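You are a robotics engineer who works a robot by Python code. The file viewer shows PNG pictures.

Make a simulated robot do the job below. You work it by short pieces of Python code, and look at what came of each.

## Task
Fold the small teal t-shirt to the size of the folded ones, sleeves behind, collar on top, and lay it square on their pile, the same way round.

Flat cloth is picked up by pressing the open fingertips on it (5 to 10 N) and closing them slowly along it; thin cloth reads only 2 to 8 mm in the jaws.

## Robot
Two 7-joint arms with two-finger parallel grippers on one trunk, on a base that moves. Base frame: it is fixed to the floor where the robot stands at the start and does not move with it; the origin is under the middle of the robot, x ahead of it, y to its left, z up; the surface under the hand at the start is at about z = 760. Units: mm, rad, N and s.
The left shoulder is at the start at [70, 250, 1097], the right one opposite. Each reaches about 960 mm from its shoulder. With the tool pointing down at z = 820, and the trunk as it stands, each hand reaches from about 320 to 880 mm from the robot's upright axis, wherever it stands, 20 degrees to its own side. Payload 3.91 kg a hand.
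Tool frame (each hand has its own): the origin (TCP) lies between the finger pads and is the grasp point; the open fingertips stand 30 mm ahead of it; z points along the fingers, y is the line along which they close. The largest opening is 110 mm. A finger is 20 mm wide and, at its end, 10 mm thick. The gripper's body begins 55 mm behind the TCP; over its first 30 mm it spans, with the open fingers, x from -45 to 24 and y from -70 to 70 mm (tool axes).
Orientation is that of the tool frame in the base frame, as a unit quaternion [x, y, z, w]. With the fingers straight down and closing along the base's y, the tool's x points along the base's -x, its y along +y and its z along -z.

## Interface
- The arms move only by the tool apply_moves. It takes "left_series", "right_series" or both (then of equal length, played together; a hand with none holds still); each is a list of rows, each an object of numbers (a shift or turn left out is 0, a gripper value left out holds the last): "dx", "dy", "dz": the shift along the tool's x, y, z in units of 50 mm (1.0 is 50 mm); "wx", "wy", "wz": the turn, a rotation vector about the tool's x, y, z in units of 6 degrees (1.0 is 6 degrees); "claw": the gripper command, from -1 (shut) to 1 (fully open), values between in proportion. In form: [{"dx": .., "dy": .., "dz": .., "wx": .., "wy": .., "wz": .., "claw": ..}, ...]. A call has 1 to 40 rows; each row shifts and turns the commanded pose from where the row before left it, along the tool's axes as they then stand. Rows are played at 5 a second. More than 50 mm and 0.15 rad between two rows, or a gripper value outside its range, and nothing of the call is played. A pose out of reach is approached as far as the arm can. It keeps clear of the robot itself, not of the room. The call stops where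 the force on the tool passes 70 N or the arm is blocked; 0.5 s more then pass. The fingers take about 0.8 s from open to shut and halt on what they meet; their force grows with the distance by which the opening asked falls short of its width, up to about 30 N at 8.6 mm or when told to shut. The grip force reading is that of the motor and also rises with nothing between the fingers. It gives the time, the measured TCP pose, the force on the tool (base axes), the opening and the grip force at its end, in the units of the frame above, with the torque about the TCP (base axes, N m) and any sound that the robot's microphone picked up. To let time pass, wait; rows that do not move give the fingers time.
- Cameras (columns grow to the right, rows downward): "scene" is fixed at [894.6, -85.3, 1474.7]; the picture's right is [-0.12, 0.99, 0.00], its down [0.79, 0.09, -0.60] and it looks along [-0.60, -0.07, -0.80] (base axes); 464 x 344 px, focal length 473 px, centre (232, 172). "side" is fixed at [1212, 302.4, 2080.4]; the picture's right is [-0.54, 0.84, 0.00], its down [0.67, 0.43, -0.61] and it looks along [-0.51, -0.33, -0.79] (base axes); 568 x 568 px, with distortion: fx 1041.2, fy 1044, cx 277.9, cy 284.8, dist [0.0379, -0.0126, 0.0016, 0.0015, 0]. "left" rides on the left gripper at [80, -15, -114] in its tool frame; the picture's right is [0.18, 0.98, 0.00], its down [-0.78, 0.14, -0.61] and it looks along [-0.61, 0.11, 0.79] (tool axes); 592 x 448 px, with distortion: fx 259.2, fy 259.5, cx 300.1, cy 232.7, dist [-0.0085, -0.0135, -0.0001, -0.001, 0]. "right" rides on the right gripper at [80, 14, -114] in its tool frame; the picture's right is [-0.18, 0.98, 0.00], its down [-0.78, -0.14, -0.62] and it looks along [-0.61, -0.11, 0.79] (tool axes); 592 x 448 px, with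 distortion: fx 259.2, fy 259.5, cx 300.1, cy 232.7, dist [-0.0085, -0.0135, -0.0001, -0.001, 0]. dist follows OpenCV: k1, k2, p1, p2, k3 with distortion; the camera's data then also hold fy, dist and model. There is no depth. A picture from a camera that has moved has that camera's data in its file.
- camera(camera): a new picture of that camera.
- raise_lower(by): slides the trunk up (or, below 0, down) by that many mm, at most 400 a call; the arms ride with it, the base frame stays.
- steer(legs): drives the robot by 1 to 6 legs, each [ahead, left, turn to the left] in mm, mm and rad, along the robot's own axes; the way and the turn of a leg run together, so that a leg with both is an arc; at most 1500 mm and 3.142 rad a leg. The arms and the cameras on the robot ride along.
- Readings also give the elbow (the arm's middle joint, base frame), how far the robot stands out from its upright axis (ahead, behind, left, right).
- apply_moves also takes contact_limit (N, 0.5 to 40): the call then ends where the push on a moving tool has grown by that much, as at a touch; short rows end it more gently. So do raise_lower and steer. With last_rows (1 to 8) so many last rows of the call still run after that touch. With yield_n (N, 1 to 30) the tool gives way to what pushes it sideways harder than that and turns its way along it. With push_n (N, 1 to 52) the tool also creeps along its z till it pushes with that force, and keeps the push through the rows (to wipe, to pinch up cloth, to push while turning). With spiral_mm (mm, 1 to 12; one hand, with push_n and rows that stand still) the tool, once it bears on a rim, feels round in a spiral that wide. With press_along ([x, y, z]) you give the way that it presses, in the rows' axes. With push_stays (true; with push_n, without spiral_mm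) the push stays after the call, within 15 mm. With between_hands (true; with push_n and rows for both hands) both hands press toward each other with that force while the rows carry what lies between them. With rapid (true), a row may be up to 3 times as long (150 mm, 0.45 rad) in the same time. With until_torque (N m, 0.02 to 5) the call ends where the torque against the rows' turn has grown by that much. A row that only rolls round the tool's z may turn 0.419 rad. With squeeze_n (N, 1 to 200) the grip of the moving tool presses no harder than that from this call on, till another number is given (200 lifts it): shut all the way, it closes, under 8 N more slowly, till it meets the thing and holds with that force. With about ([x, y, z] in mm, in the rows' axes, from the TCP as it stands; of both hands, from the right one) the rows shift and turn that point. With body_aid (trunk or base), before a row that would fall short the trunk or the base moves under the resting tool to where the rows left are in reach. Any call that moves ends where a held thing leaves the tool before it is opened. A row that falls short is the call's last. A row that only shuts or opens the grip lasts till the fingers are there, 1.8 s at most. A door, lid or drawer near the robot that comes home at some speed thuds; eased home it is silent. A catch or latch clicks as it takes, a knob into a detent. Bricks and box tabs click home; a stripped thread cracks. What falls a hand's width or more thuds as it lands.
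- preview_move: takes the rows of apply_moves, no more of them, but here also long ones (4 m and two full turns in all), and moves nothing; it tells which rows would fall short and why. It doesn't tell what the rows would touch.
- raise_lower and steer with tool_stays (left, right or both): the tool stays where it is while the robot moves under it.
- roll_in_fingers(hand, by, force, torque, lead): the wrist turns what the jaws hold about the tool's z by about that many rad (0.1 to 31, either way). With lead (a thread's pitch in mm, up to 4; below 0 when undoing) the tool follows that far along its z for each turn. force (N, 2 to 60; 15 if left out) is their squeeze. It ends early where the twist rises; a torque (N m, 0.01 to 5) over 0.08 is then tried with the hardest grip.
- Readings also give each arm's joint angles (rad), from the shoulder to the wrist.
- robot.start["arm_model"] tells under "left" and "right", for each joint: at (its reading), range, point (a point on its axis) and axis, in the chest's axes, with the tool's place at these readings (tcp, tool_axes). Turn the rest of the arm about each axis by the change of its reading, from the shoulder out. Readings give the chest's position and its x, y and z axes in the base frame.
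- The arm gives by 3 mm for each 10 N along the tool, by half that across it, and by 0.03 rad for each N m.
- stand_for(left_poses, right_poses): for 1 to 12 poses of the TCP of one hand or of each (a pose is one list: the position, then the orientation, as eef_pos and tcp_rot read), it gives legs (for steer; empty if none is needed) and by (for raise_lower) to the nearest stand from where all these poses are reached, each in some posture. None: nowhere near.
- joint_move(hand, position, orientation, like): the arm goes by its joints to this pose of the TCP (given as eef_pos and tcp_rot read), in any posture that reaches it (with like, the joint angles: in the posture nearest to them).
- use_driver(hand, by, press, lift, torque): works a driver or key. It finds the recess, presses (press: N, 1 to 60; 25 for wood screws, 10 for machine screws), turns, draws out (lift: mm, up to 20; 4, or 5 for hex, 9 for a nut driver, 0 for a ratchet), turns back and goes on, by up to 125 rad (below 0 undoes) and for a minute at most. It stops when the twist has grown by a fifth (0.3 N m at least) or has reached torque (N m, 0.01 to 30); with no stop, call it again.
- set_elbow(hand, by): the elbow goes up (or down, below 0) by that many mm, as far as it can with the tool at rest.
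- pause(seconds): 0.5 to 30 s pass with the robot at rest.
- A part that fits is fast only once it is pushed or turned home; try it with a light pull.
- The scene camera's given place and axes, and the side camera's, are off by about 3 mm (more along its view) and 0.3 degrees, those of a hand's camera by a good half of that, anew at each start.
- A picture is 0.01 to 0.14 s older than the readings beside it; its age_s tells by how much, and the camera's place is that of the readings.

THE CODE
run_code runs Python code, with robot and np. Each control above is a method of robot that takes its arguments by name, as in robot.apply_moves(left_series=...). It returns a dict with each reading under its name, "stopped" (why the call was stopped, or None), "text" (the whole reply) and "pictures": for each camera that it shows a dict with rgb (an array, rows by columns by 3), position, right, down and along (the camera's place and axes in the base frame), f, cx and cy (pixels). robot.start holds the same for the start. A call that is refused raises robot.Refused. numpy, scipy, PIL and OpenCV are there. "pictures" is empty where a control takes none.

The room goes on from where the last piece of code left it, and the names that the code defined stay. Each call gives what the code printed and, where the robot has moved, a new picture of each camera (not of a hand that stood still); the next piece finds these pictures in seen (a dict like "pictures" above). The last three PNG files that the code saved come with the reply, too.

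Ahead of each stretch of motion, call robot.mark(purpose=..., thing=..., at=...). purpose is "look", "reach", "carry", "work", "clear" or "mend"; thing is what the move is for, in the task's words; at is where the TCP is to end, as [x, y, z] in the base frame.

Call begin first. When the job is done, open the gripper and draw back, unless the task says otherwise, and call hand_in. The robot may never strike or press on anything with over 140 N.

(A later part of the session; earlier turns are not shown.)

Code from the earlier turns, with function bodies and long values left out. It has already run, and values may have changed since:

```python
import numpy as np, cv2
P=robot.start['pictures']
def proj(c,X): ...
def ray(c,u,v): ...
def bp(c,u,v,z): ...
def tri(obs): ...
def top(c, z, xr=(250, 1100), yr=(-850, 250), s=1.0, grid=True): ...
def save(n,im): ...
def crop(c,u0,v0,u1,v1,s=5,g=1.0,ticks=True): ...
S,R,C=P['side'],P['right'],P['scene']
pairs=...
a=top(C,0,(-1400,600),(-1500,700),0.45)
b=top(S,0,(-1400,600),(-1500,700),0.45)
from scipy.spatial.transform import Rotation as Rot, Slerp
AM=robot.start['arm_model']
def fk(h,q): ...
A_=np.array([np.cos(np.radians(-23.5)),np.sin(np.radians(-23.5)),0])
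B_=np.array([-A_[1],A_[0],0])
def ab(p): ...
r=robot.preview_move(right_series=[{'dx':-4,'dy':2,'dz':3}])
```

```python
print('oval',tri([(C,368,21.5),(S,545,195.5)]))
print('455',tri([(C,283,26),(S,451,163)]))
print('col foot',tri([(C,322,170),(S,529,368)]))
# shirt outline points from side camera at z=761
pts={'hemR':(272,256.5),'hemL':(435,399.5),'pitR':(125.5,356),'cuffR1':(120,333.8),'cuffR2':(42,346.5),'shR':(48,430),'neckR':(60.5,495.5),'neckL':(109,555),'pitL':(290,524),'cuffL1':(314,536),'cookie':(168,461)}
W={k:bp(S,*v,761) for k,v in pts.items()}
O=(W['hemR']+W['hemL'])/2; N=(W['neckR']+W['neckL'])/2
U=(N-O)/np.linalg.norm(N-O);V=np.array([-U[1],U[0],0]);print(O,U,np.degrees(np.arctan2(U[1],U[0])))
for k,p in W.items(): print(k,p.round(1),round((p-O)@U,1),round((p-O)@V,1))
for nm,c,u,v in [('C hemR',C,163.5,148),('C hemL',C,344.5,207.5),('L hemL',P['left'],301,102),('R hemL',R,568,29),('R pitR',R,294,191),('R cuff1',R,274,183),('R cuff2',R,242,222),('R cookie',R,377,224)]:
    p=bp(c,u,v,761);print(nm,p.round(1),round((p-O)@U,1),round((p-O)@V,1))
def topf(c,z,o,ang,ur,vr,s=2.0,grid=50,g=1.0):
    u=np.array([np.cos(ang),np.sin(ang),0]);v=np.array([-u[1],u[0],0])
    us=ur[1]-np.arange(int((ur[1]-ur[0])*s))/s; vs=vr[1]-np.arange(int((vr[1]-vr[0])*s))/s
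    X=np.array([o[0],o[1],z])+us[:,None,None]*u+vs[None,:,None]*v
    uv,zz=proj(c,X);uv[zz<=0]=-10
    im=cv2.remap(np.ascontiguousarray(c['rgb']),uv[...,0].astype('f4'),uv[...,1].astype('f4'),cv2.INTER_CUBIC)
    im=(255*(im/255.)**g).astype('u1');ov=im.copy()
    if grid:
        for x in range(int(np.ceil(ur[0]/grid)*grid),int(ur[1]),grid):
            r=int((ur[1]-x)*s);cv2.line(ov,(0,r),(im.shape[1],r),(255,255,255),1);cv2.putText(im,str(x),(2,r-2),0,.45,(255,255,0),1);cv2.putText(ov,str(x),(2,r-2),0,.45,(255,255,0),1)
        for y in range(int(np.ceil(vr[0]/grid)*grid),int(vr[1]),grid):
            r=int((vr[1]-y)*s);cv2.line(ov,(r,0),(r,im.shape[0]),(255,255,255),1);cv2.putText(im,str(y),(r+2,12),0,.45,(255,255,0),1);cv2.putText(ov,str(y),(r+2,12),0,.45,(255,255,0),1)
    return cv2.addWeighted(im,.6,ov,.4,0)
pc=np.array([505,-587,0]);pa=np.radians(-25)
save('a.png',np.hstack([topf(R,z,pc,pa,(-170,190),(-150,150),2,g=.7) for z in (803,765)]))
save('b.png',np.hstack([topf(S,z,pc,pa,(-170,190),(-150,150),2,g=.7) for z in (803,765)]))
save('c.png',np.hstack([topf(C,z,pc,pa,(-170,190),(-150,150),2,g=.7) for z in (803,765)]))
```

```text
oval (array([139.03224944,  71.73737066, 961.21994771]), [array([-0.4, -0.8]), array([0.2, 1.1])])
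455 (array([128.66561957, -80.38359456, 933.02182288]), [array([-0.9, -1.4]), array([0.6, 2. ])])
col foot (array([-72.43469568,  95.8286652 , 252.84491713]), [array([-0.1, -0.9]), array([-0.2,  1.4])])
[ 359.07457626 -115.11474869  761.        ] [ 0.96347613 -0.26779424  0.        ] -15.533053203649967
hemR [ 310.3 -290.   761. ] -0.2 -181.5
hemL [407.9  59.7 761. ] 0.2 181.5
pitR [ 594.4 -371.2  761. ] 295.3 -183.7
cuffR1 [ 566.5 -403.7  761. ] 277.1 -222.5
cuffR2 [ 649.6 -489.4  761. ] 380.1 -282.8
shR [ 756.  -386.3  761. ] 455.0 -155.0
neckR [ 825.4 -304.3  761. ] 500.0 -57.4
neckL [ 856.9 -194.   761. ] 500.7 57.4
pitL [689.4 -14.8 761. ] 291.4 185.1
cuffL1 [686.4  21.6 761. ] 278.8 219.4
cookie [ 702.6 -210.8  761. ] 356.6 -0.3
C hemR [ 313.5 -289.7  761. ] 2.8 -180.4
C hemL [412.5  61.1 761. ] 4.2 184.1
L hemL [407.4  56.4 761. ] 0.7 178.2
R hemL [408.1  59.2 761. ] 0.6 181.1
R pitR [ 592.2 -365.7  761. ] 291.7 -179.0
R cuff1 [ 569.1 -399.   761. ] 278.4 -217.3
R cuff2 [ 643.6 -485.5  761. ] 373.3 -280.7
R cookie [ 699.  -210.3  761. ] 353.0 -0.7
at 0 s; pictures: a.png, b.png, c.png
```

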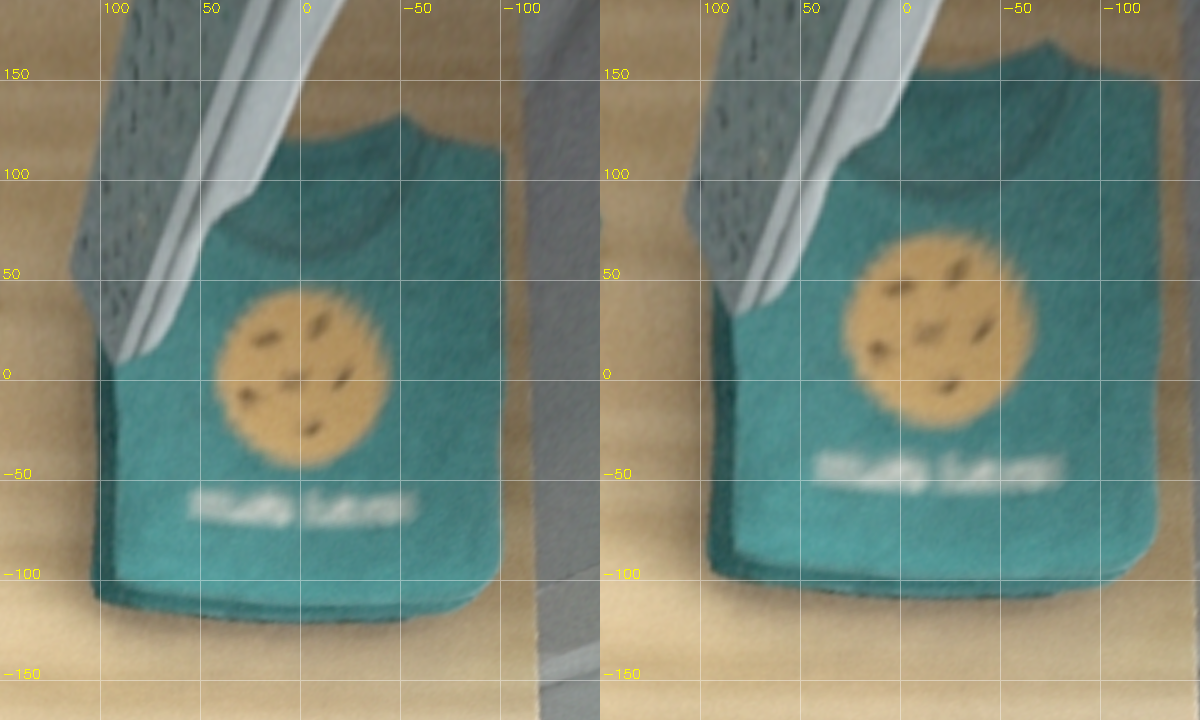

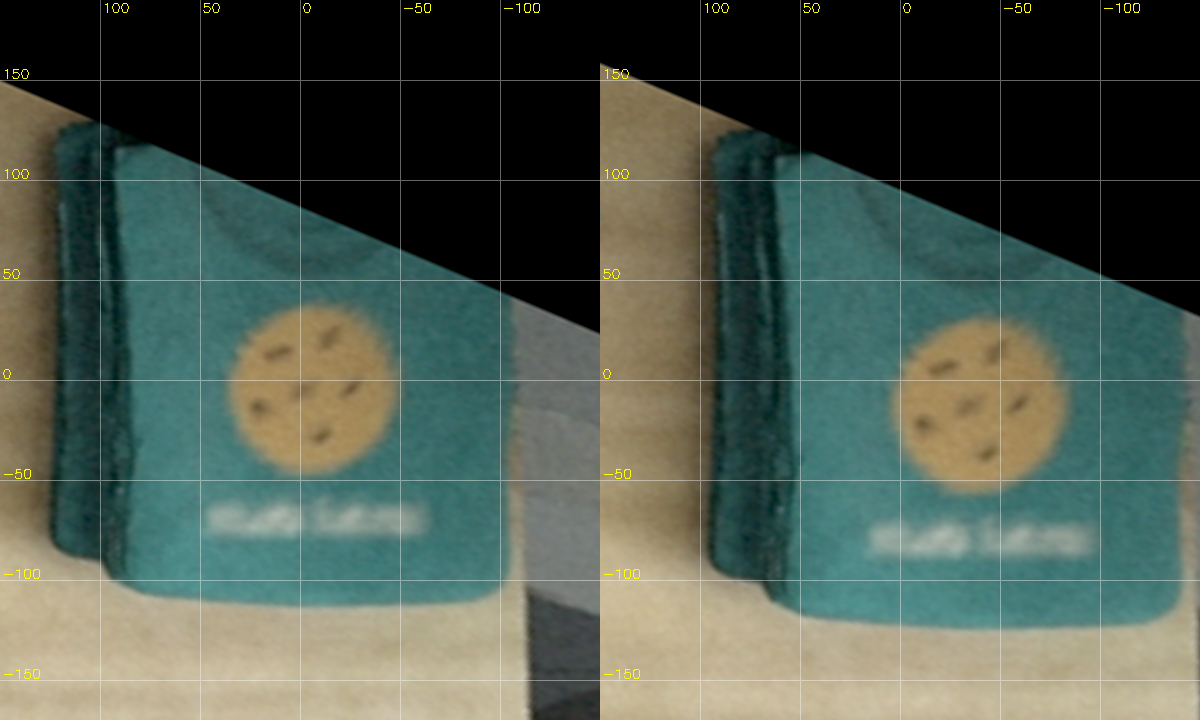

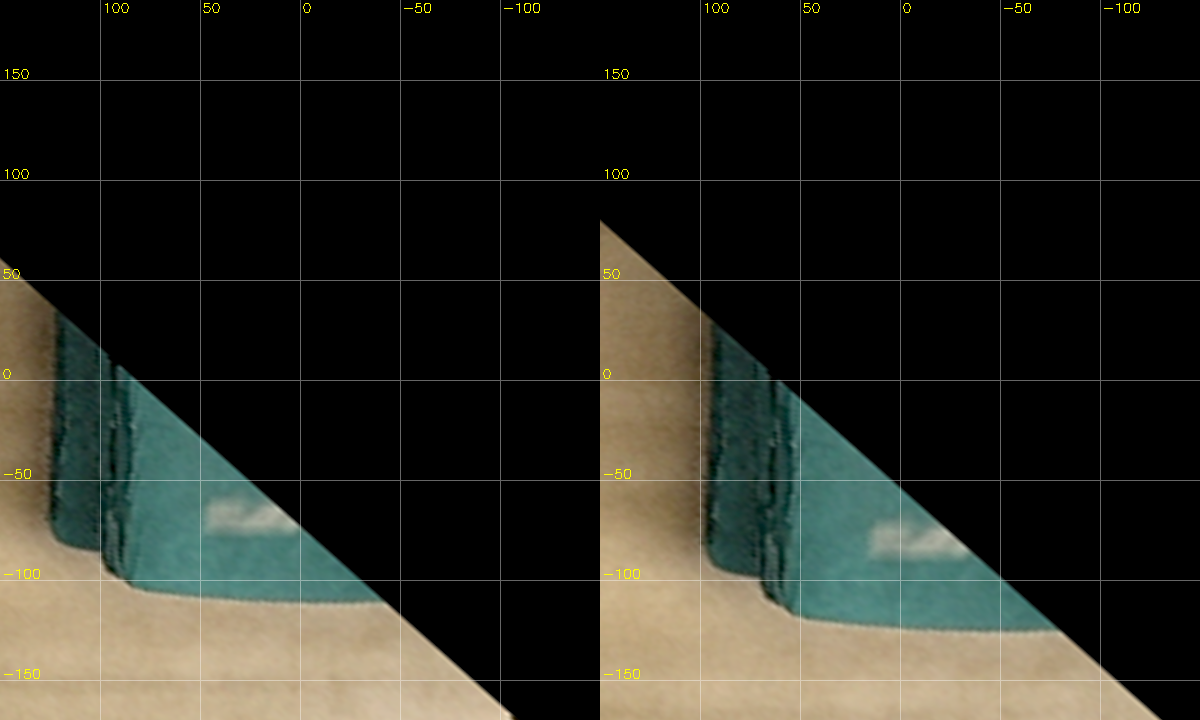

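```python
ST={'last':robot.start}
def pose(h,r=None):
    r=r or ST['last'];return np.array(r[h+'_eef_pos'],float),Rot.from_quat(r[h+'_tcp_rot'])
R0=Rot.from_quat([0,1,0,0])
def ori(yaw,roll=0,pitch=0):
    # yaw deg about z; roll>0: fingers point to the hand's right (-v); pitch>0: fingers point ahead
    return Rot.from_euler('z',yaw,degrees=True)*Rot.from_euler('x',-roll,degrees=True)*Rot.from_euler('y',-pitch,degrees=True)*R0
def rows_from(p0,r0,seq):
    rows=[];p,r=p0,r0
    for it in seq:
        pn,rn=np.array(it[0],float),it[1]
        d=r.inv().apply(pn-p)/50;w=np.degrees((r.inv()*rn).as_rotvec())/6
        row=dict(dx=d[0],dy=d[1],dz=d[2],wx=w[0],wy=w[1],wz=w[2]);row={k:float(v) for k,v in row.items()}
        if len(it)>2 and it[2] is not None: row['claw']=float(it[2])
        rows.append(row);p,r=pn,rn
    return rows
def claw(mm): return mm/55-1
def tobase(seq,base,cur=None):
    # express targets meant for a base pose (x,y,heading) as if the robot stood where it stands now
    cur=cur if cur is not None else ST['last']['robot x, y, heading']
    Rb=Rot.from_euler('z',base[2]);Rc=Rot.from_euler('z',cur[2])
    return [(Rc.apply(Rb.inv().apply(np.array(s[0])-[base[0],base[1],0]))+[cur[0],cur[1],0],Rc*Rb.inv()*s[1]) for s in seq]
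def tab(a,b,z): return A_*a+B_*b+np.array([0,0,z])
def sh(u,v,z): return np.array([O[0],O[1],z])+U*u+V*v
def tipto(p,r): return np.array(p)-r.apply([0,0,30])
def ik(h,q,p,r,chest,it=60):
    # chest=(pos,Rmatrix) ; damped LS
    q=np.array(q,float);rg=np.array(AM[h]['range'])
    pl=chest[1].T@(p-chest[0]);Rl=chest[1].T@r.as_matrix()
    for _ in range(it):
        t,Rm,pts,axs=fk(h,q)
        e=np.r_[pl-t,200*Rot.from_matrix(Rl@Rm.T).as_rotvec()]
        J=np.vstack([np.cross(axs,t-pts).T,200*axs.T])
        dq=J.T@np.linalg.solve(J@J.T+100*np.eye(6),e);dq*=min(1,.1/max(1e-9,abs(dq).max()))
        q=np.clip(q+dq,rg[:,0],rg[:,1])
    t,Rm,pts,axs=fk(h,q)
    return q,np.linalg.norm(e),pts@chest[1].T+chest[0]
def simul(h,seq,base,q=None,zc=1096.6):
    q=q if q is not None else ST['last'][h+'_joint angles']
    ch=(np.array([base[0]+2.6,base[1],zc]),Rot.from_euler('z',base[2]).as_matrix())
    for s in seq:
        q,e,pts=ik(h,q,np.array(s[0]),s[1],ch)
        print(h,ab(s[0]),'err',round(e,1),'q',q.round(2),'elbow',ab(pts[3]),'wrist',ab(pts[5]))
    return q
yS=-15.5;yT=-24
def Jseq(u,a):
    s=[(sh(u,100,850),ori(yS)),(sh(u,100,790),ori(yS)),(tab(a,150,1000),ori(yT)),(tab(a,150,1180),ori(yT)),(tab(a,-50,965),ori(yT)),(tipto(tab(a,40,860),ori(yT,30)),ori(yT,30)),(tipto(tab(a,125,770),ori(yT,35)),ori(yT,35))]
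    return s
for base in [(100,-1.5,0),(110,-40,0.0)]:
    L=Jseq(22,385);Rr=Jseq(450,813)
    print(robot.preview_move(left_series=rows_from(*pose('left'),tobase(L,base)),right_series=rows_from(*pose('right'),tobase(Rr,base)))['text'])
    simul('left',L,base);simul('right',Rr,base)
```

```text
left hand would fall short: row 5, 6 (row 5: the arm would meet the robot's body; short by 73.0 mm and 0.0 rad; another posture of the arm reaches the last pose; with body_aid the robot looks for a place from which the rows are in reach)
left [383. 140. 850.] err 0.0 q [ 1.46  0.21 -1.67  2.25  1.41 -1.55  1.79] elbow [ 391.  510. 1052.] wrist [ 383.  140. 1040.]
left [383. 140. 790.] err 0.0 q [ 1.37  0.21 -1.78  2.21  1.27 -1.49  1.77] elbow [ 385.  509. 1016.] wrist [383. 140. 980.]
left [ 385.  150. 1000.] err 0.0 q [ 1.68  0.23 -1.37  2.24  1.8  -1.68  1.62] elbow [ 385.  518. 1146.] wrist [ 385.  150. 1190.]
left [ 385.  150. 1180.] err 0.0 q [ 1.94  0.2  -1.1   1.99  2.15 -1.87  1.55] elbow [ 365.  500. 1249.] wrist [ 385.  150. 1370.]
left [385. -50. 965.] err 0.0 q [ 1.77 -0.31 -1.51  1.9   1.76 -1.51  1.79] elbow [ 448.  315. 1174.] wrist [ 385.  -50. 1155.]
left [385.  55. 886.] err 0.0 q [ 1.44  0.24 -1.62  2.26  1.41 -1.06  1.61] elbow [ 383.  521. 1047.] wrist [ 386.  150. 1050.]
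left [385. 142. 795.] err 0.0 q [ 1.28  0.55 -1.76  2.26  1.33 -0.88  1.27] elbow [288. 606. 994.] wrist [386. 251. 950.]
right [807. 199. 850.] err 0.0 q [ 1.73  0.34 -2.04  1.18 -1.26  1.26 -2.12] elbow [ 650. -118. 1149.] wrist [ 807.  199. 1040.]
right [807. 199. 790.] err 0.0 q [ 1.64  0.32 -2.06  1.14 -1.3   1.18 -2.12] elbow [ 651. -109. 1116.] wrist [807. 199. 980.]
right [ 813.  150. 1000.] err 0.0 q [ 1.95  0.46 -2.    1.26 -1.17  1.45 -2.02] elbow [ 634. -172. 1227.] wrist [ 813.  150. 1190.]
right [ 813.  150. 1180.] err 0.0 q [ 2.13  0.36 -1.92  1.   -1.06  1.75 -2.13] elbow [ 603. -146. 1295.] wrist [ 813.  150. 1370.]
right [813. -50. 965.] err 0.0 q [ 2.02  0.91 -2.08  1.57 -1.29  1.43 -2.15] elbow [ 595. -346. 1203.] wrist [ 813.  -50. 1155.]
right [813.  55. 886.] err 0.0 q [ 1.85  0.41 -2.22  1.28 -1.36  1.64 -1.99] elbow [ 644. -149. 1190.] wrist [ 814.  150. 1051.]
right [813. 142. 795.] err 0.0 q [ 1.62  0.12 -2.23  0.9  -1.36  1.66 -2.02] elbow [ 634.  -32. 1106.] wrist [814. 251. 950.]
left hand would fall short: row 5, 6 (row 5: the arm would meet the robot's body; short by 110.0 mm and 0.0 rad; another posture of the arm reaches the last pose; with body_aid the robot looks for a place from which the rows are in reach)
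left [383. 140. 850.] err 0.0 q [ 1.45  0.3  -1.67  2.36  1.39 -1.56  1.79] elbow [ 393.  510. 1048.] wrist [ 383.  140. 1040.]
left [383. 140. 790.] err 0.0 q [ 1.36  0.31 -1.79  2.31  1.23 -1.5   1.77] elbow [ 386.  509. 1011.] wrist [383. 140. 980.]
left [ 385.  150. 1000.] err 0.0 q [ 1.69  0.33 -1.36  2.34  1.83 -1.67  1.62] elbow [ 386.  518. 1147.] wrist [ 385.  150. 1190.]
left [ 385.  150. 1180.] err 0.0 q [ 1.96  0.3  -1.09  2.08  2.21 -1.86  1.55] elbow [ 364.  501. 1252.] wrist [ 385.  150. 1370.]
left [385. -50. 965.] err 0.0 q [ 1.8  -0.24 -1.51  2.03  1.77 -1.48  1.84] elbow [ 468.  310. 1186.] wrist [ 385.  -50. 1155.]
left [385.  55. 886.] err 0.0 q [ 1.46  0.33 -1.65  2.36  1.4  -1.04  1.62] elbow [ 385.  521. 1055.] wrist [ 386.  150. 1050.]
left [385. 142. 795.] err 0.0 q [ 1.3   0.66 -1.8   2.34  1.34 -0.86  1.23] elbow [ 278.  601. 1006.] wrist [386. 251. 950.]
right [807. 199. 850.] err 0.0 q [ 1.73  0.29 -2.03  1.19 -1.26  1.25 -2.05] elbow [ 671. -127. 1151.] wrist [ 807.  199. 1040.]
right [807. 199. 790.] err 0.0 q [ 1.64  0.26 -2.06  1.15 -1.3   1.18 -2.06] elbow [ 672. -118. 1117.] wrist [807. 199. 980.]
right [ 813.  150. 1000.] err 0.0 q [ 1.95  0.41 -1.99  1.28 -1.16  1.44 -1.95] elbow [ 657. -184. 1230.] wrist [ 813.  150. 1190.]
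right [ 813.  150. 1180.] err 0.0 q [ 2.13  0.32 -1.9   1.03 -1.04  1.74 -2.06] elbow [ 624. -161. 1299.] wrist [ 813.  150. 1370.]
right [813. -50. 965.] err 0.0 q [ 2.02  0.87 -2.08  1.64 -1.29  1.41 -2.05] elbow [ 624. -364. 1209.] wrist [ 813.  -50. 1155.]
right [813.  55. 886.] err 0.0 q [ 1.85  0.35 -2.2   1.3  -1.33  1.65 -1.92] elbow [ 667. -159. 1192.] wrist [ 814.  150. 1051.]
right [813. 142. 795.] err 0.0 q [ 1.62  0.06 -2.23  0.9  -1.34  1.67 -1.97] elbow [ 650.  -42. 1106.] wrist [814. 251. 950.]
at 0 s; pictures: scene, side
```

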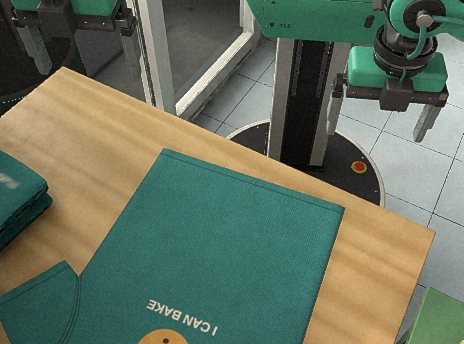

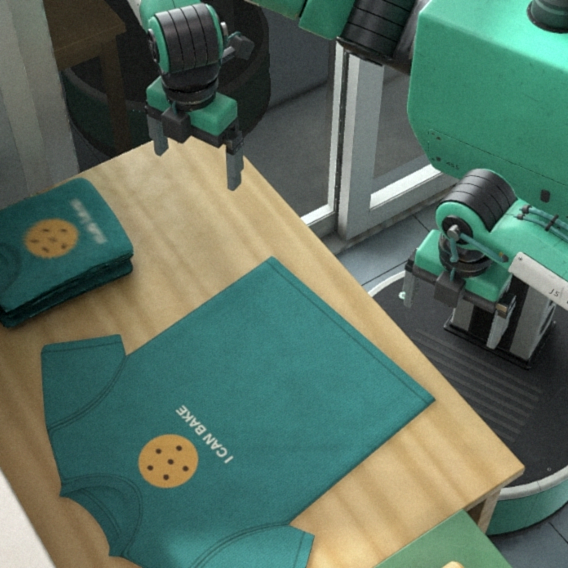

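```python
Lc=P['left']
X,_=tri([(C,429,286),(S,463,510),(Lc,345,223)]);print('green',X,ab(X),_)
for u,v in [(405,180),(420,180),(492,237),(505,235),(565,288)]:
    print([ab(bp(Lc,u,v,z)) for z in (0,400,800)])
def Jseq(u,a,b0):
    s=[(sh(u,100,850),ori(yS)),(sh(u,100,790),ori(yS)),(tab(a,b0-20,1000),ori(yT)),(tab(a,b0,1190),ori(yT)),(tab(a,b0-100,1060),ori(yT)),(tab(a,b0-210,950),ori(yT)),(tipto(tab(a,b0-110,860),ori(yT,30)),ori(yT,30)),(tipto(tab(a,b0-25,770),ori(yT,35)),ori(yT,35))]
    return s
for base,an,b0 in [((80,-1.5,0),410,220),((90,-1.5,0),415,230),((100,-1.5,0),420,230),((100,30,-0.1),420,230),((100,-40,0.1),420,230)]:
    L=Jseq(22,an,b0);Rr=Jseq(450,an+428,b0)
    print(base,an,b0,robot.preview_move(left_series=rows_from(*pose('left'),tobase(L,base)),right_series=rows_from(*pose('right'),tobase(Rr,base)))['text'])
base=(100,-1.5,0)
simul('left',L,base);simul('right',Rr,base)
save('a.png',crop(Lc,0,0,592,448,2,.8));save('b.png',crop(R,0,0,592,448,2,.8))
```

```text
green [560.45864414 170.19189892 787.60371627] [446. 380. 788.] [array([-7.4, -0.8]), array([-4.7,  0.1]), array([10. ,  2.2])]
[array([480., 891.,   0.]), array([413., 635., 400.]), array([346., 378., 800.])]
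[array([440., 951.,   0.]), array([388., 673., 400.]), array([335., 395., 800.])]
[array([ 448., 1561.,    0.]), array([ 393., 1064.,  400.]), array([337., 567., 800.])]
[array([ 398., 1609.,    0.]), array([ 361., 1095.,  400.]), array([323., 581., 800.])]
[array([ 415., 2407.,    0.]), array([ 372., 1607.,  400.]), array([328., 807., 800.])]
(80, -1.5, 0) 410 220 right hand would fall short: row 8 (row 8: joint 4 at its end (1 is at the shoulder); short by 31.0 mm and 0.017 rad; no clear posture reaches the last pose from here; it does with the base 100.0 mm ahead and 0.0 to the left; it does with the tool turned by [0.209, -0.419, 0.209] rad about the base axes; with body_aid the robot looks for a place from which the rows are in reach)
(90, -1.5, 0) 415 230 right hand would fall short: row 8 (row 8: the arm is stretched; short by 31.0 mm and 0.017 rad; no clear posture reaches the last pose from here; it does with the base 100.0 mm ahead and 0.0 to the left; it does with the tool turned by [0.209, -0.419, 0.209] rad about the base axes; with body_aid the robot looks for a place from which the rows are in reach)
(100, -1.5, 0) 420 230 right hand would fall short: row 8 (row 8: the arm is stretched; short by 22.0 mm and 0.017 rad; the last pose is in reach with the trunk moved by -150.0 mm; with body_aid the robot looks for a place from which the rows are in reach)
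(100, 30, -0.1) 420 230 right hand would fall short: row 4, 8 (row 4: the arm is stretched; short by 31.0 mm and 0.0 rad; no clear posture reaches the last pose from here; it does with the base 100.0 mm ahead and 0.0 to the left; it does with the tool turned by [0.262, -0.401, 0.209] rad about the base axes; with body_aid the robot looks for a place from which the rows are in reach)
(100, -40, 0.1) 420 230 every row is in reach
left [383. 140. 850.] err 0.0 q [ 1.46  0.21 -1.67  2.25  1.41 -1.55  1.79] elbow [ 391.  510. 1052.] wrist [ 383.  140. 1040.]
left [383. 140. 790.] err 0.0 q [ 1.37  0.21 -1.78  2.21  1.27 -1.49  1.77] elbow [ 385.  509. 1016.] wrist [383. 140. 980.]
left [ 420.  210. 1000.] err 0.0 q [ 1.7   0.4  -1.41  2.2   1.79 -1.67  1.4 ] elbow [ 343.  570. 1148.] wrist [ 420.  210. 1190.]
left [ 420.  230. 1190.] err 0.0 q [ 1.96  0.4  -1.18  1.95  2.14 -1.9   1.3 ] elbow [ 315.  560. 1249.] wrist [ 420.  230. 1380.]
left [ 420.  130. 1060.] err 0.0 q [ 1.84  0.18 -1.36  2.07  1.93 -1.67  1.51] elbow [ 384.  496. 1208.] wrist [ 420.  130. 1250.]
left [420.  20. 950.] err 0.0 q [ 1.73 -0.12 -1.56  1.97  1.72 -1.5   1.67] elbow [ 439.  389. 1162.] wrist [ 420.   20. 1140.]
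left [420. 135. 886.] err 0.0 q [ 1.41  0.46 -1.56  2.23  1.54 -1.1   1.32] elbow [ 324.  588. 1039.] wrist [ 421.  230. 1051.]
left [420. 222. 795.] err 0.0 q [ 1.23  0.73 -1.64  2.17  1.55 -0.96  0.93] elbow [226. 643. 992.] wrist [421. 331. 950.]
right [807. 199. 850.] err 0.0 q [ 1.73  0.34 -2.04  1.18 -1.26  1.26 -2.12] elbow [ 650. -118. 1149.] wrist [ 807.  199. 1040.]
right [807. 199. 790.] err 0.0 q [ 1.64  0.32 -2.06  1.14 -1.3   1.18 -2.12] elbow [ 651. -109. 1116.] wrist [807. 199. 980.]
right [ 848.  210. 1000.] err 0.0 q [ 1.87  0.26 -1.97  0.93 -1.15  1.5  -2.13] elbow [ 634.  -92. 1207.] wrist [ 848.  210. 1190.]
right [ 848.  230. 1190.] err 0.0 q [ 2.01 -0.   -1.92  0.35 -1.09  1.87 -2.38] elbow [ 581.    2. 1262.] wrist [ 848.  230. 1380.]
right [ 848.  130. 1060.] err 0.0 q [ 1.99  0.44 -1.97  1.09 -1.14  1.57 -2.15] elbow [ 628. -168. 1242.] wrist [ 848.  130. 1250.]
right [848.  20. 950.] err 0.0 q [ 1.92  0.71 -2.05  1.37 -1.26  1.4  -2.16] elbow [ 627. -271. 1198.] wrist [ 848.   20. 1140.]
right [848. 135. 886.] err 0.0 q [ 1.75  0.17 -2.2   0.88 -1.31  1.69 -2.13] elbow [ 636.  -54. 1157.] wrist [ 849.  230. 1051.]
right [848. 222. 795.] err 11.7 q [ 1.4  -0.25 -2.27  0.08 -1.38  1.75 -2.4 ] elbow [ 555.   92. 1021.] wrist [837. 322. 955.]
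at 0 s; pictures: scene, side, a.png, b.png
```

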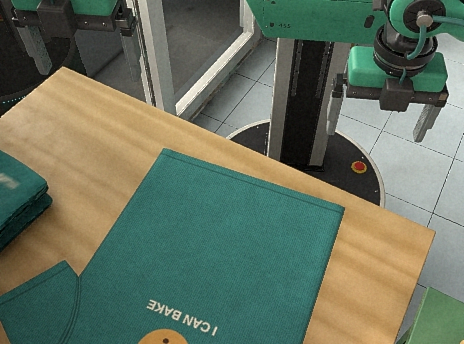

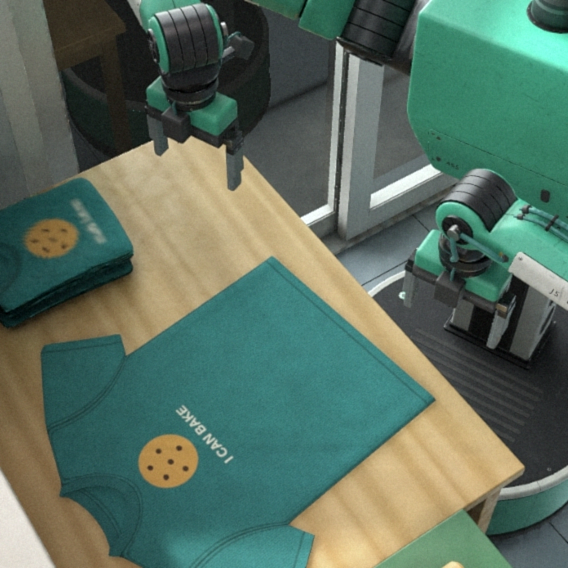

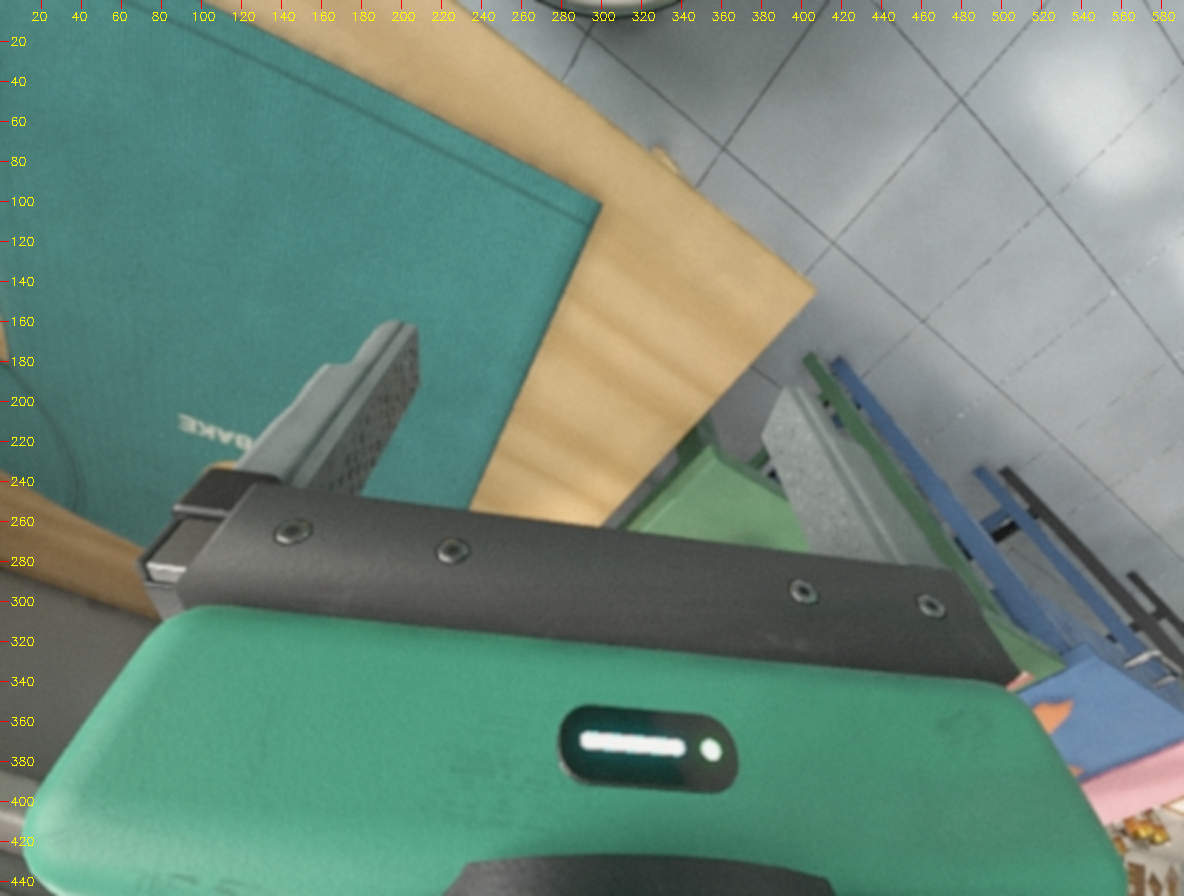

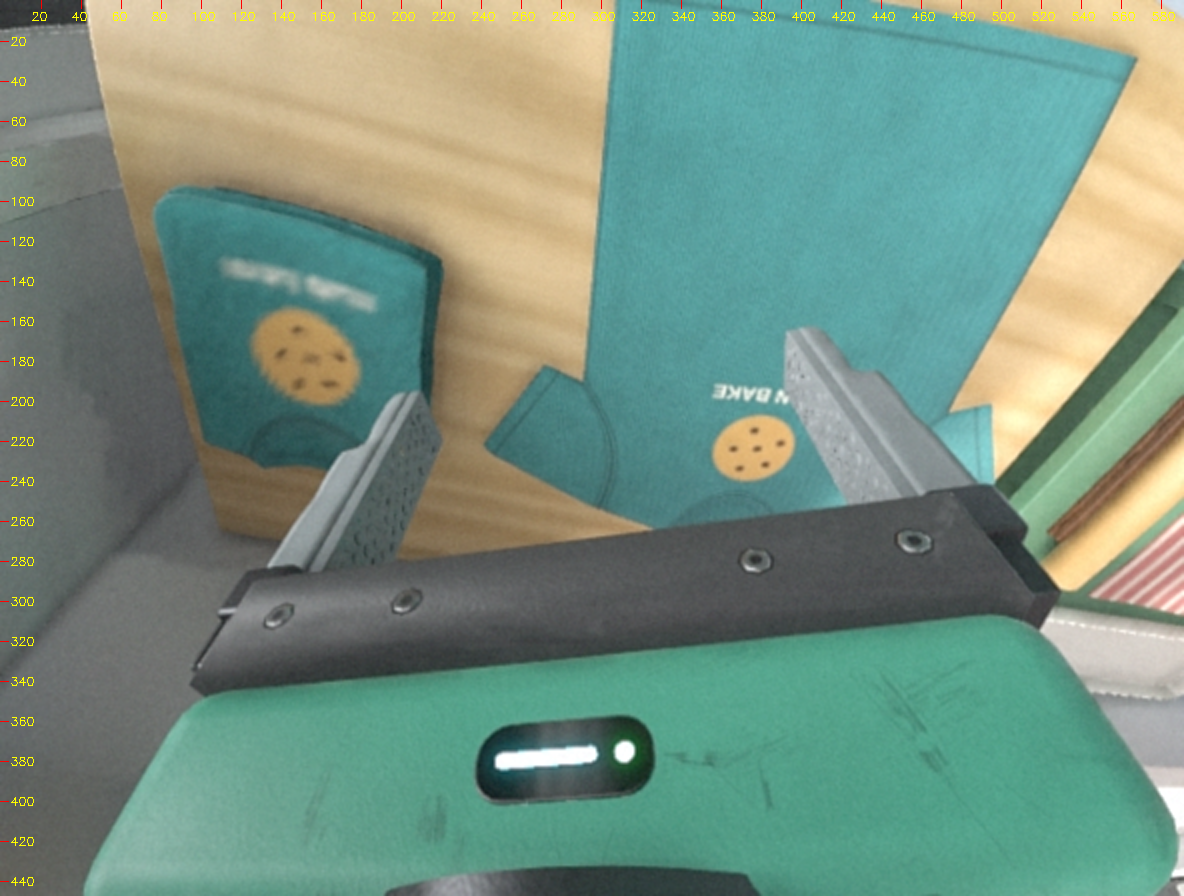

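```python
import itertools
def test(base,an,b0,lo=220):
    def Js(u,a):
        return [(sh(u,100,850),ori(yS)),(sh(u,100,785),ori(yS)),(tab(a,b0-20,1000),ori(yT)),(tab(a,b0,1210),ori(yT)),(tab(a,b0-100,1060),ori(yT)),(tab(a,b0-lo,940),ori(yT)),(tipto(tab(a,b0-110,860),ori(yT,30)),ori(yT,30)),(tipto(tab(a,b0-10,770),ori(yT,35)),ori(yT,35))]
    t=robot.preview_move(left_series=rows_from(*pose('left'),tobase(Js(22,an),base)),right_series=rows_from(*pose('right'),tobase(Js(450,an+428),base)))['text']
    return t[:120]
for base in [(90,-40,.1),(90,-70,.2),(70,-70,.2),(70,-100,.3),(110,-70,.15)]:
    for an,b0 in [(400,210),(420,200),(420,230)]:
        print(base,an,b0,test(base,an,b0))
```

```text
(90, -40, 0.1) 400 210 every row is in reach
(90, -40, 0.1) 420 200 every row is in reach
(90, -40, 0.1) 420 230 right hand would fall short: row 8 (row 8: joint 4 at its end (1 is at the shoulder); short by 28.0 mm and 0.017 rad; no
(90, -70, 0.2) 400 210 left hand would fall short: row 6 (row 6: the arm would meet the robot's body; short by 4.0 mm and 0.0 rad; another post
(90, -70, 0.2) 420 200 every row is in reach
(90, -70, 0.2) 420 230 right hand would fall short: row 8 (row 8: the arm is stretched; short by 6.0 mm and 0.0 rad; the last pose is in reach 
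(70, -70, 0.2) 400 210 every row is in reach
(70, -70, 0.2) 420 200 every row is in reach
(70, -70, 0.2) 420 230 right hand would fall short: row 8 (row 8: joint 4 at its end (1 is at the shoulder); short by 32.0 mm and 0.017 rad; no
(70, -100, 0.3) 400 210 every row is in reach
(70, -100, 0.3) 420 200 every row is in reach
(70, -100, 0.3) 420 230 right hand would fall short: row 8 (row 8: the arm is stretched; short by 11.0 mm and 0.0 rad; the last pose is in reach
(110, -70, 0.15) 400 210 left hand would fall short: row 6 (row 6: the arm would meet the robot's body; short by 41.0 mm and 0.0 rad; another pos
(110, -70, 0.15) 420 200 left hand would fall short: row 6 (row 6: the arm would meet the robot's body; short by 11.0 mm and 0.0 rad; another pos
(110, -70, 0.15) 420 230 every row is in reach
at 0 s; pictures: scene, side
```

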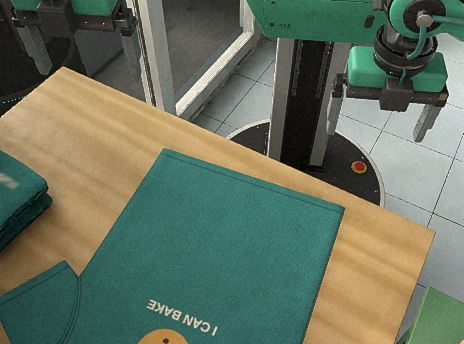

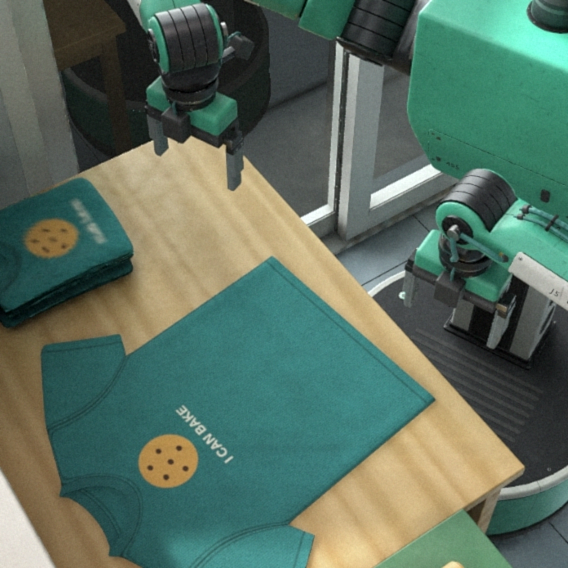

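```python
def show(r):
    ST['last']=r if 'left_eef_pos' in r else ST['last']
    print('t',r.get('clock'),'stopped',r.get('stopped'),'base',r.get('robot x, y, heading'),'chest',r.get('chest position'))
    for h in ['left','right']:
        if h+'_eef_pos' in r:
            p,q=pose(h,r);print(h,p,ab(p),'z',q.apply([0,0,1]).round(3),'F',r[h+'_wrist_force'],'open',r[h+'_opening'],'grip',r[h+'_finger_force'],'elbow',ab(r[h+'_elbow']))
    return r
def ease(n): t=np.arange(1,n+1)/n; return .5*t+.5*(.5-.5*np.cos(np.pi*t))
def line(p0,r0,p1,r1,n,c0=None,c1=None,bow=None,e=ease):
    sl=Slerp([0,1],Rot.concatenate([r0,r1]));out=[]
    for t in e(n):
        t=min(1,t);p=np.array(p0)*(1-t)+np.array(p1)*t
        if bow is not None: p=p+np.array(bow)*4*t*(1-t)
        out.append((p,sl(t),None if c1 is None else claw(c0*(1-t)+c1*t)))
    return out
def play(L=None,Rr=None,pre=True,**kw):
    a={}
    if L is not None: a['left_series']=rows_from(*pose('left'),L)
    if Rr is not None: a['right_series']=rows_from(*pose('right'),Rr)
    if pre:
        t=robot.preview_move(**a)['text']
        if 'every row is in reach' not in t: print('PREVIEW',t);return None
    return show(robot.apply_moves(**a,**kw))
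gL=sh(22,100,790);gR=sh(450,100,790)
robot.mark(purpose='reach',thing='small teal t-shirt, left fold line at hem and shoulder',at=[float(x) for x in gL])
r=show(robot.steer(legs=[[79,-65,0.17]]))
up=np.array([0,0,35])
L=line(*pose('left'),gL+up,ori(yS),12,110,60,bow=[0,0,15])
Rr=line(*pose('right'),gR+up,ori(yS),12,110,60,bow=[0,0,30])
r=play(L,Rr)
```

```text
t 1.8 stopped None base [83.8, -58.6, 0.171] chest [87.6, -58.8, 1096.5]
left [ 485.6   68.2 1001.7] [ 418.  256. 1002.] z [-0.002 -0.002 -1.   ] F [-0.1, -0.3, 0.1] open 110.0 grip 0.0 elbow [ 225.  570. 1139.]
right [ 571.4 -305.1 1085.9] [ 646.  -52. 1086.] z [-0.004 -0.    -1.   ] F [-0.1, 0.0, 0.1] open 110.0 grip 0.0 elbow [ 603. -417. 1220.]
t 5.6 stopped None base [83.7, -58.6, 0.171] chest [88.9, -58.5, 1096.4]
left [406.3 -23.5 825.5] [382. 140. 826.] z [-0.004  0.003 -1.   ] F [-0.2, -0.1, 0.0] open 58.9 grip 0.1 elbow [ 306.  502. 1032.]
right [ 819.  -139.2  826.5] [807. 199. 826.] z [-0.001  0.004 -1.   ] F [0.0, -0.1, -0.1] open 58.9 grip 0.2 elbow [ 689. -133. 1145.]
at 6 s; pictures: scene, right, left, side
```

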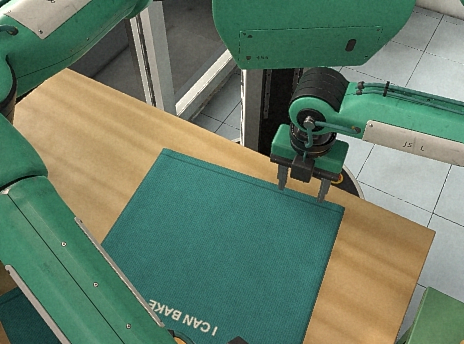

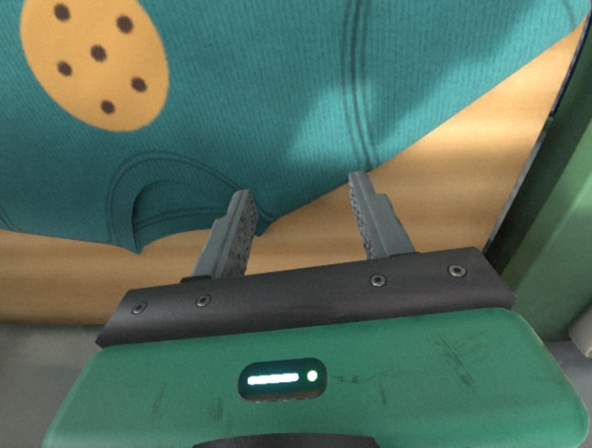

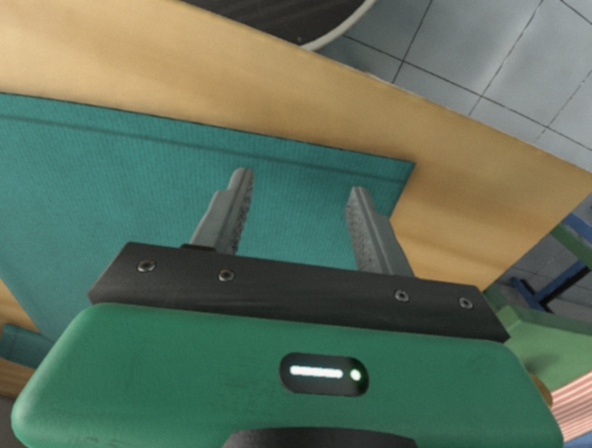

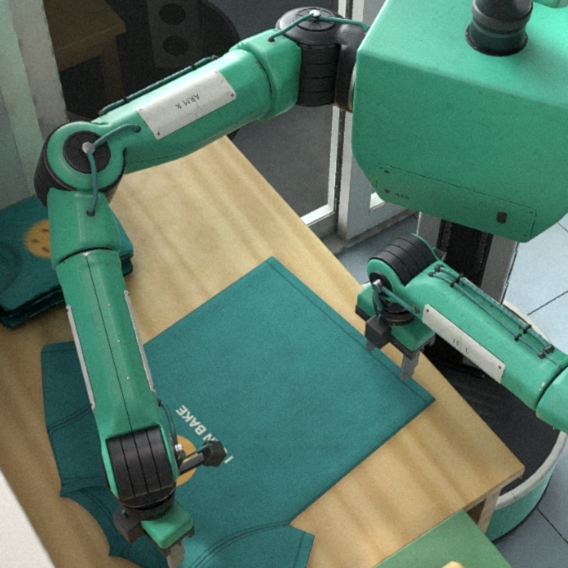

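```python
a=topf(seen['right'],762,O,np.radians(yS),(340,540),(-110,240),3)
b=topf(seen['left'],762,O,np.radians(yS),(-50,130),(-110,240),3)
save('a.png',np.vstack([a,b]))
save('b.png',crop(seen['right'],80,120,400,290,4,.8))
save('c.png',crop(seen['left'],200,100,460,240,5,.8))
```

```text
at 6 s; pictures: a.png, b.png, c.png
```

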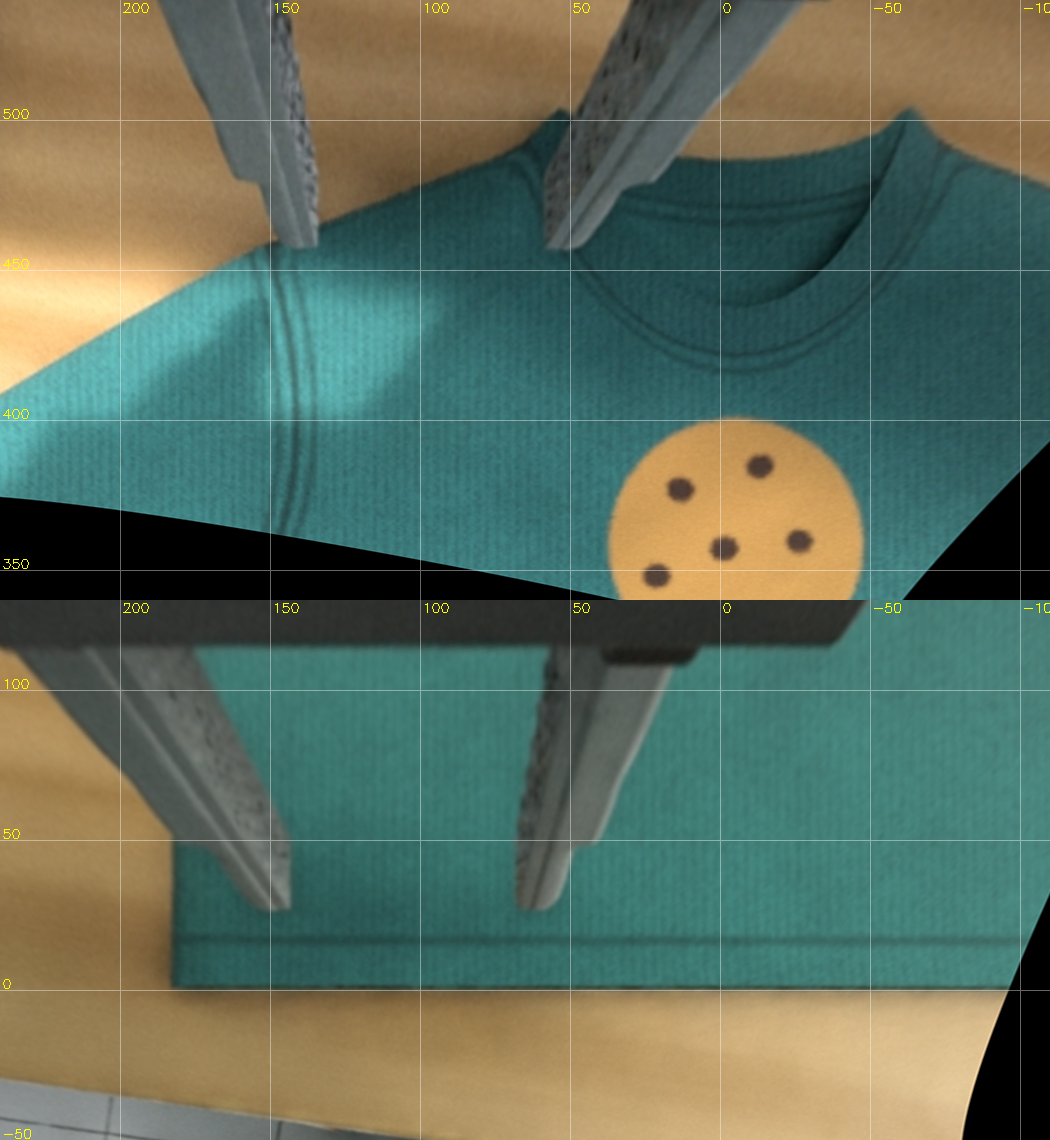

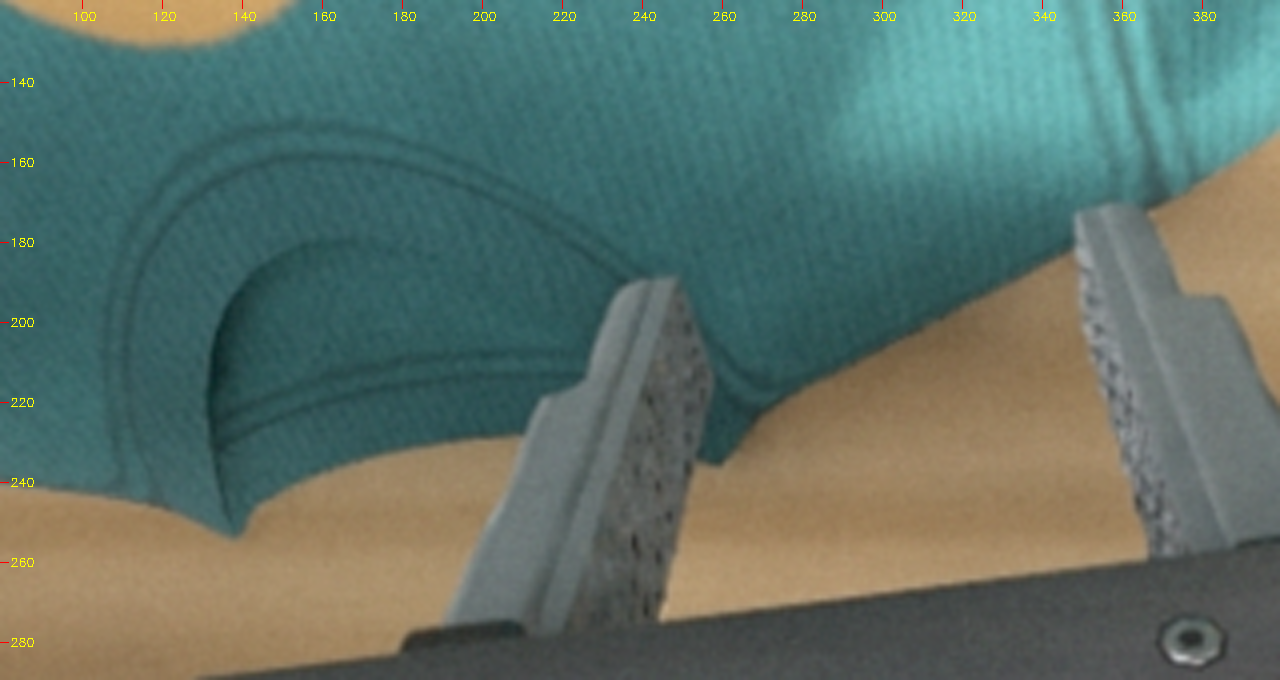

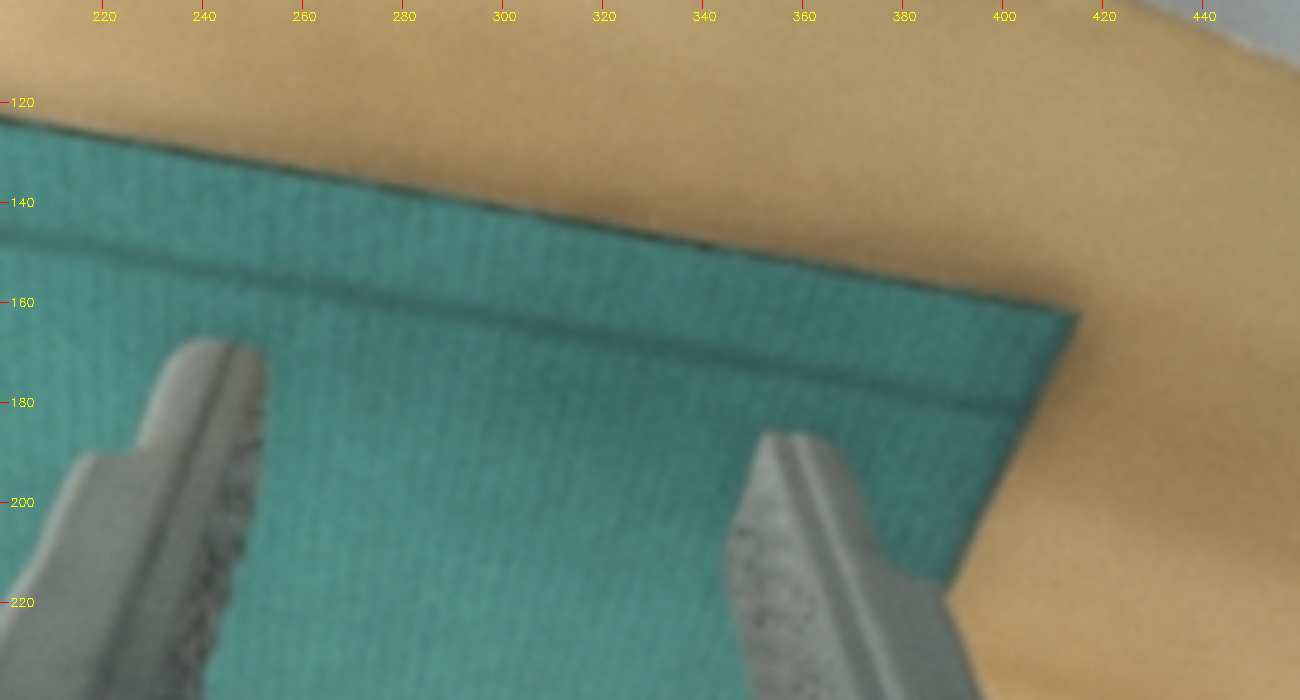

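```python
gL=sh(18,101.5,797);gR=sh(451,95.5,797)
robot.mark(purpose='reach',thing='small teal t-shirt, left fold line at hem and shoulder',at=[float(x) for x in sh(18,101.5,790)])
r=play(line(*pose('left'),gL,ori(yS),3),line(*pose('right'),gR,ori(yS),3))
still=[{'dz':0.0}]*6
r=show(robot.apply_moves(left_series=still,right_series=still,push_n=8))
print(r['text'])
```

```text
t 7.1 stopped None base [83.7, -58.6, 0.171] chest [88.9, -58.4, 1096.4]
left [403.5 -21.6 797.4] [379. 141. 797.] z [ 0.003 -0.005 -1.   ] F [0.1, 0.0, 0.1] open 58.9 grip 0.1 elbow [ 303.  502. 1019.]
right [ 818.9 -143.7  796.8] [808. 195. 797.] z [-0.001 -0.006 -1.   ] F [-0.1, 0.0, 0.1] open 58.9 grip 0.1 elbow [ 690. -131. 1129.]
t 8.6 stopped None base [83.6, -58.6, 0.171] chest [87.5, -58.3, 1096.5]
left [403.6 -22.4 793.4] [379. 140. 793.] z [ 0.007 -0.005 -1.   ] F [0.5, 1.6, 7.7] open 58.9 grip 0.1 elbow [ 302.  501. 1016.]
right [ 818.8 -143.2  790.8] [808. 195. 791.] z [-0.001 -0.008 -1.   ] F [-1.3, -0.9, 8.9] open 58.9 grip 0.0 elbow [ 690. -127. 1125.]
clock: 8.6
left_eef_pos: [403.6, -22.4, 793.4]
left_tcp_rot: [0.136, 0.991, -0.002, 0.004]
left_wrist_force: [0.5, 1.6, 7.7]
left_mean force: [0.57, -0.49, 5.65]
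left_torque: [0.11, 0.05, -0.01]
left_opening: 58.9
left_finger_force: 0.1
left_joint angles: [1.374, 0.239, -1.759, 2.217, 1.265, -1.499, 1.566]
left_elbow: [477.1, 339.0, 1016.0]
right_eef_pos: [818.8, -143.2, 790.8]
right_tcp_rot: [0.135, 0.991, -0.004, 0.0]
right_wrist_force: [-1.3, -0.9, 8.9]
right_mean force: [-0.47, -0.1, 5.42]
right_torque: [-0.07, 0.05, 0.0]
right_opening: 58.9
right_finger_force: 0.0
right_joint angles: [1.674, 0.464, -2.082, 1.246, -1.325, 1.169, -1.993]
right_elbow: [582.1, -392.0, 1125.0]
left joints allow a turn about the tool's z of: [4.712, -1.571]
right joints allow a turn about the tool's z of: [5.061, -0.873]
trunk travel left (down, up): [-532.0, 408.0]
robot x, y, heading: [83.6, -58.6, 0.171]
stands out: [770.0, 290.0, 400.0, 500.0]
chest position: [87.5, -58.3, 1096.5]
chest axes: [[0.9856, 0.1691, -0.003], [-0.1691, 0.9856, 0.0003], [0.003, 0.0002, 1.0]]
at 9 s; pictures: scene, right, left, side
```

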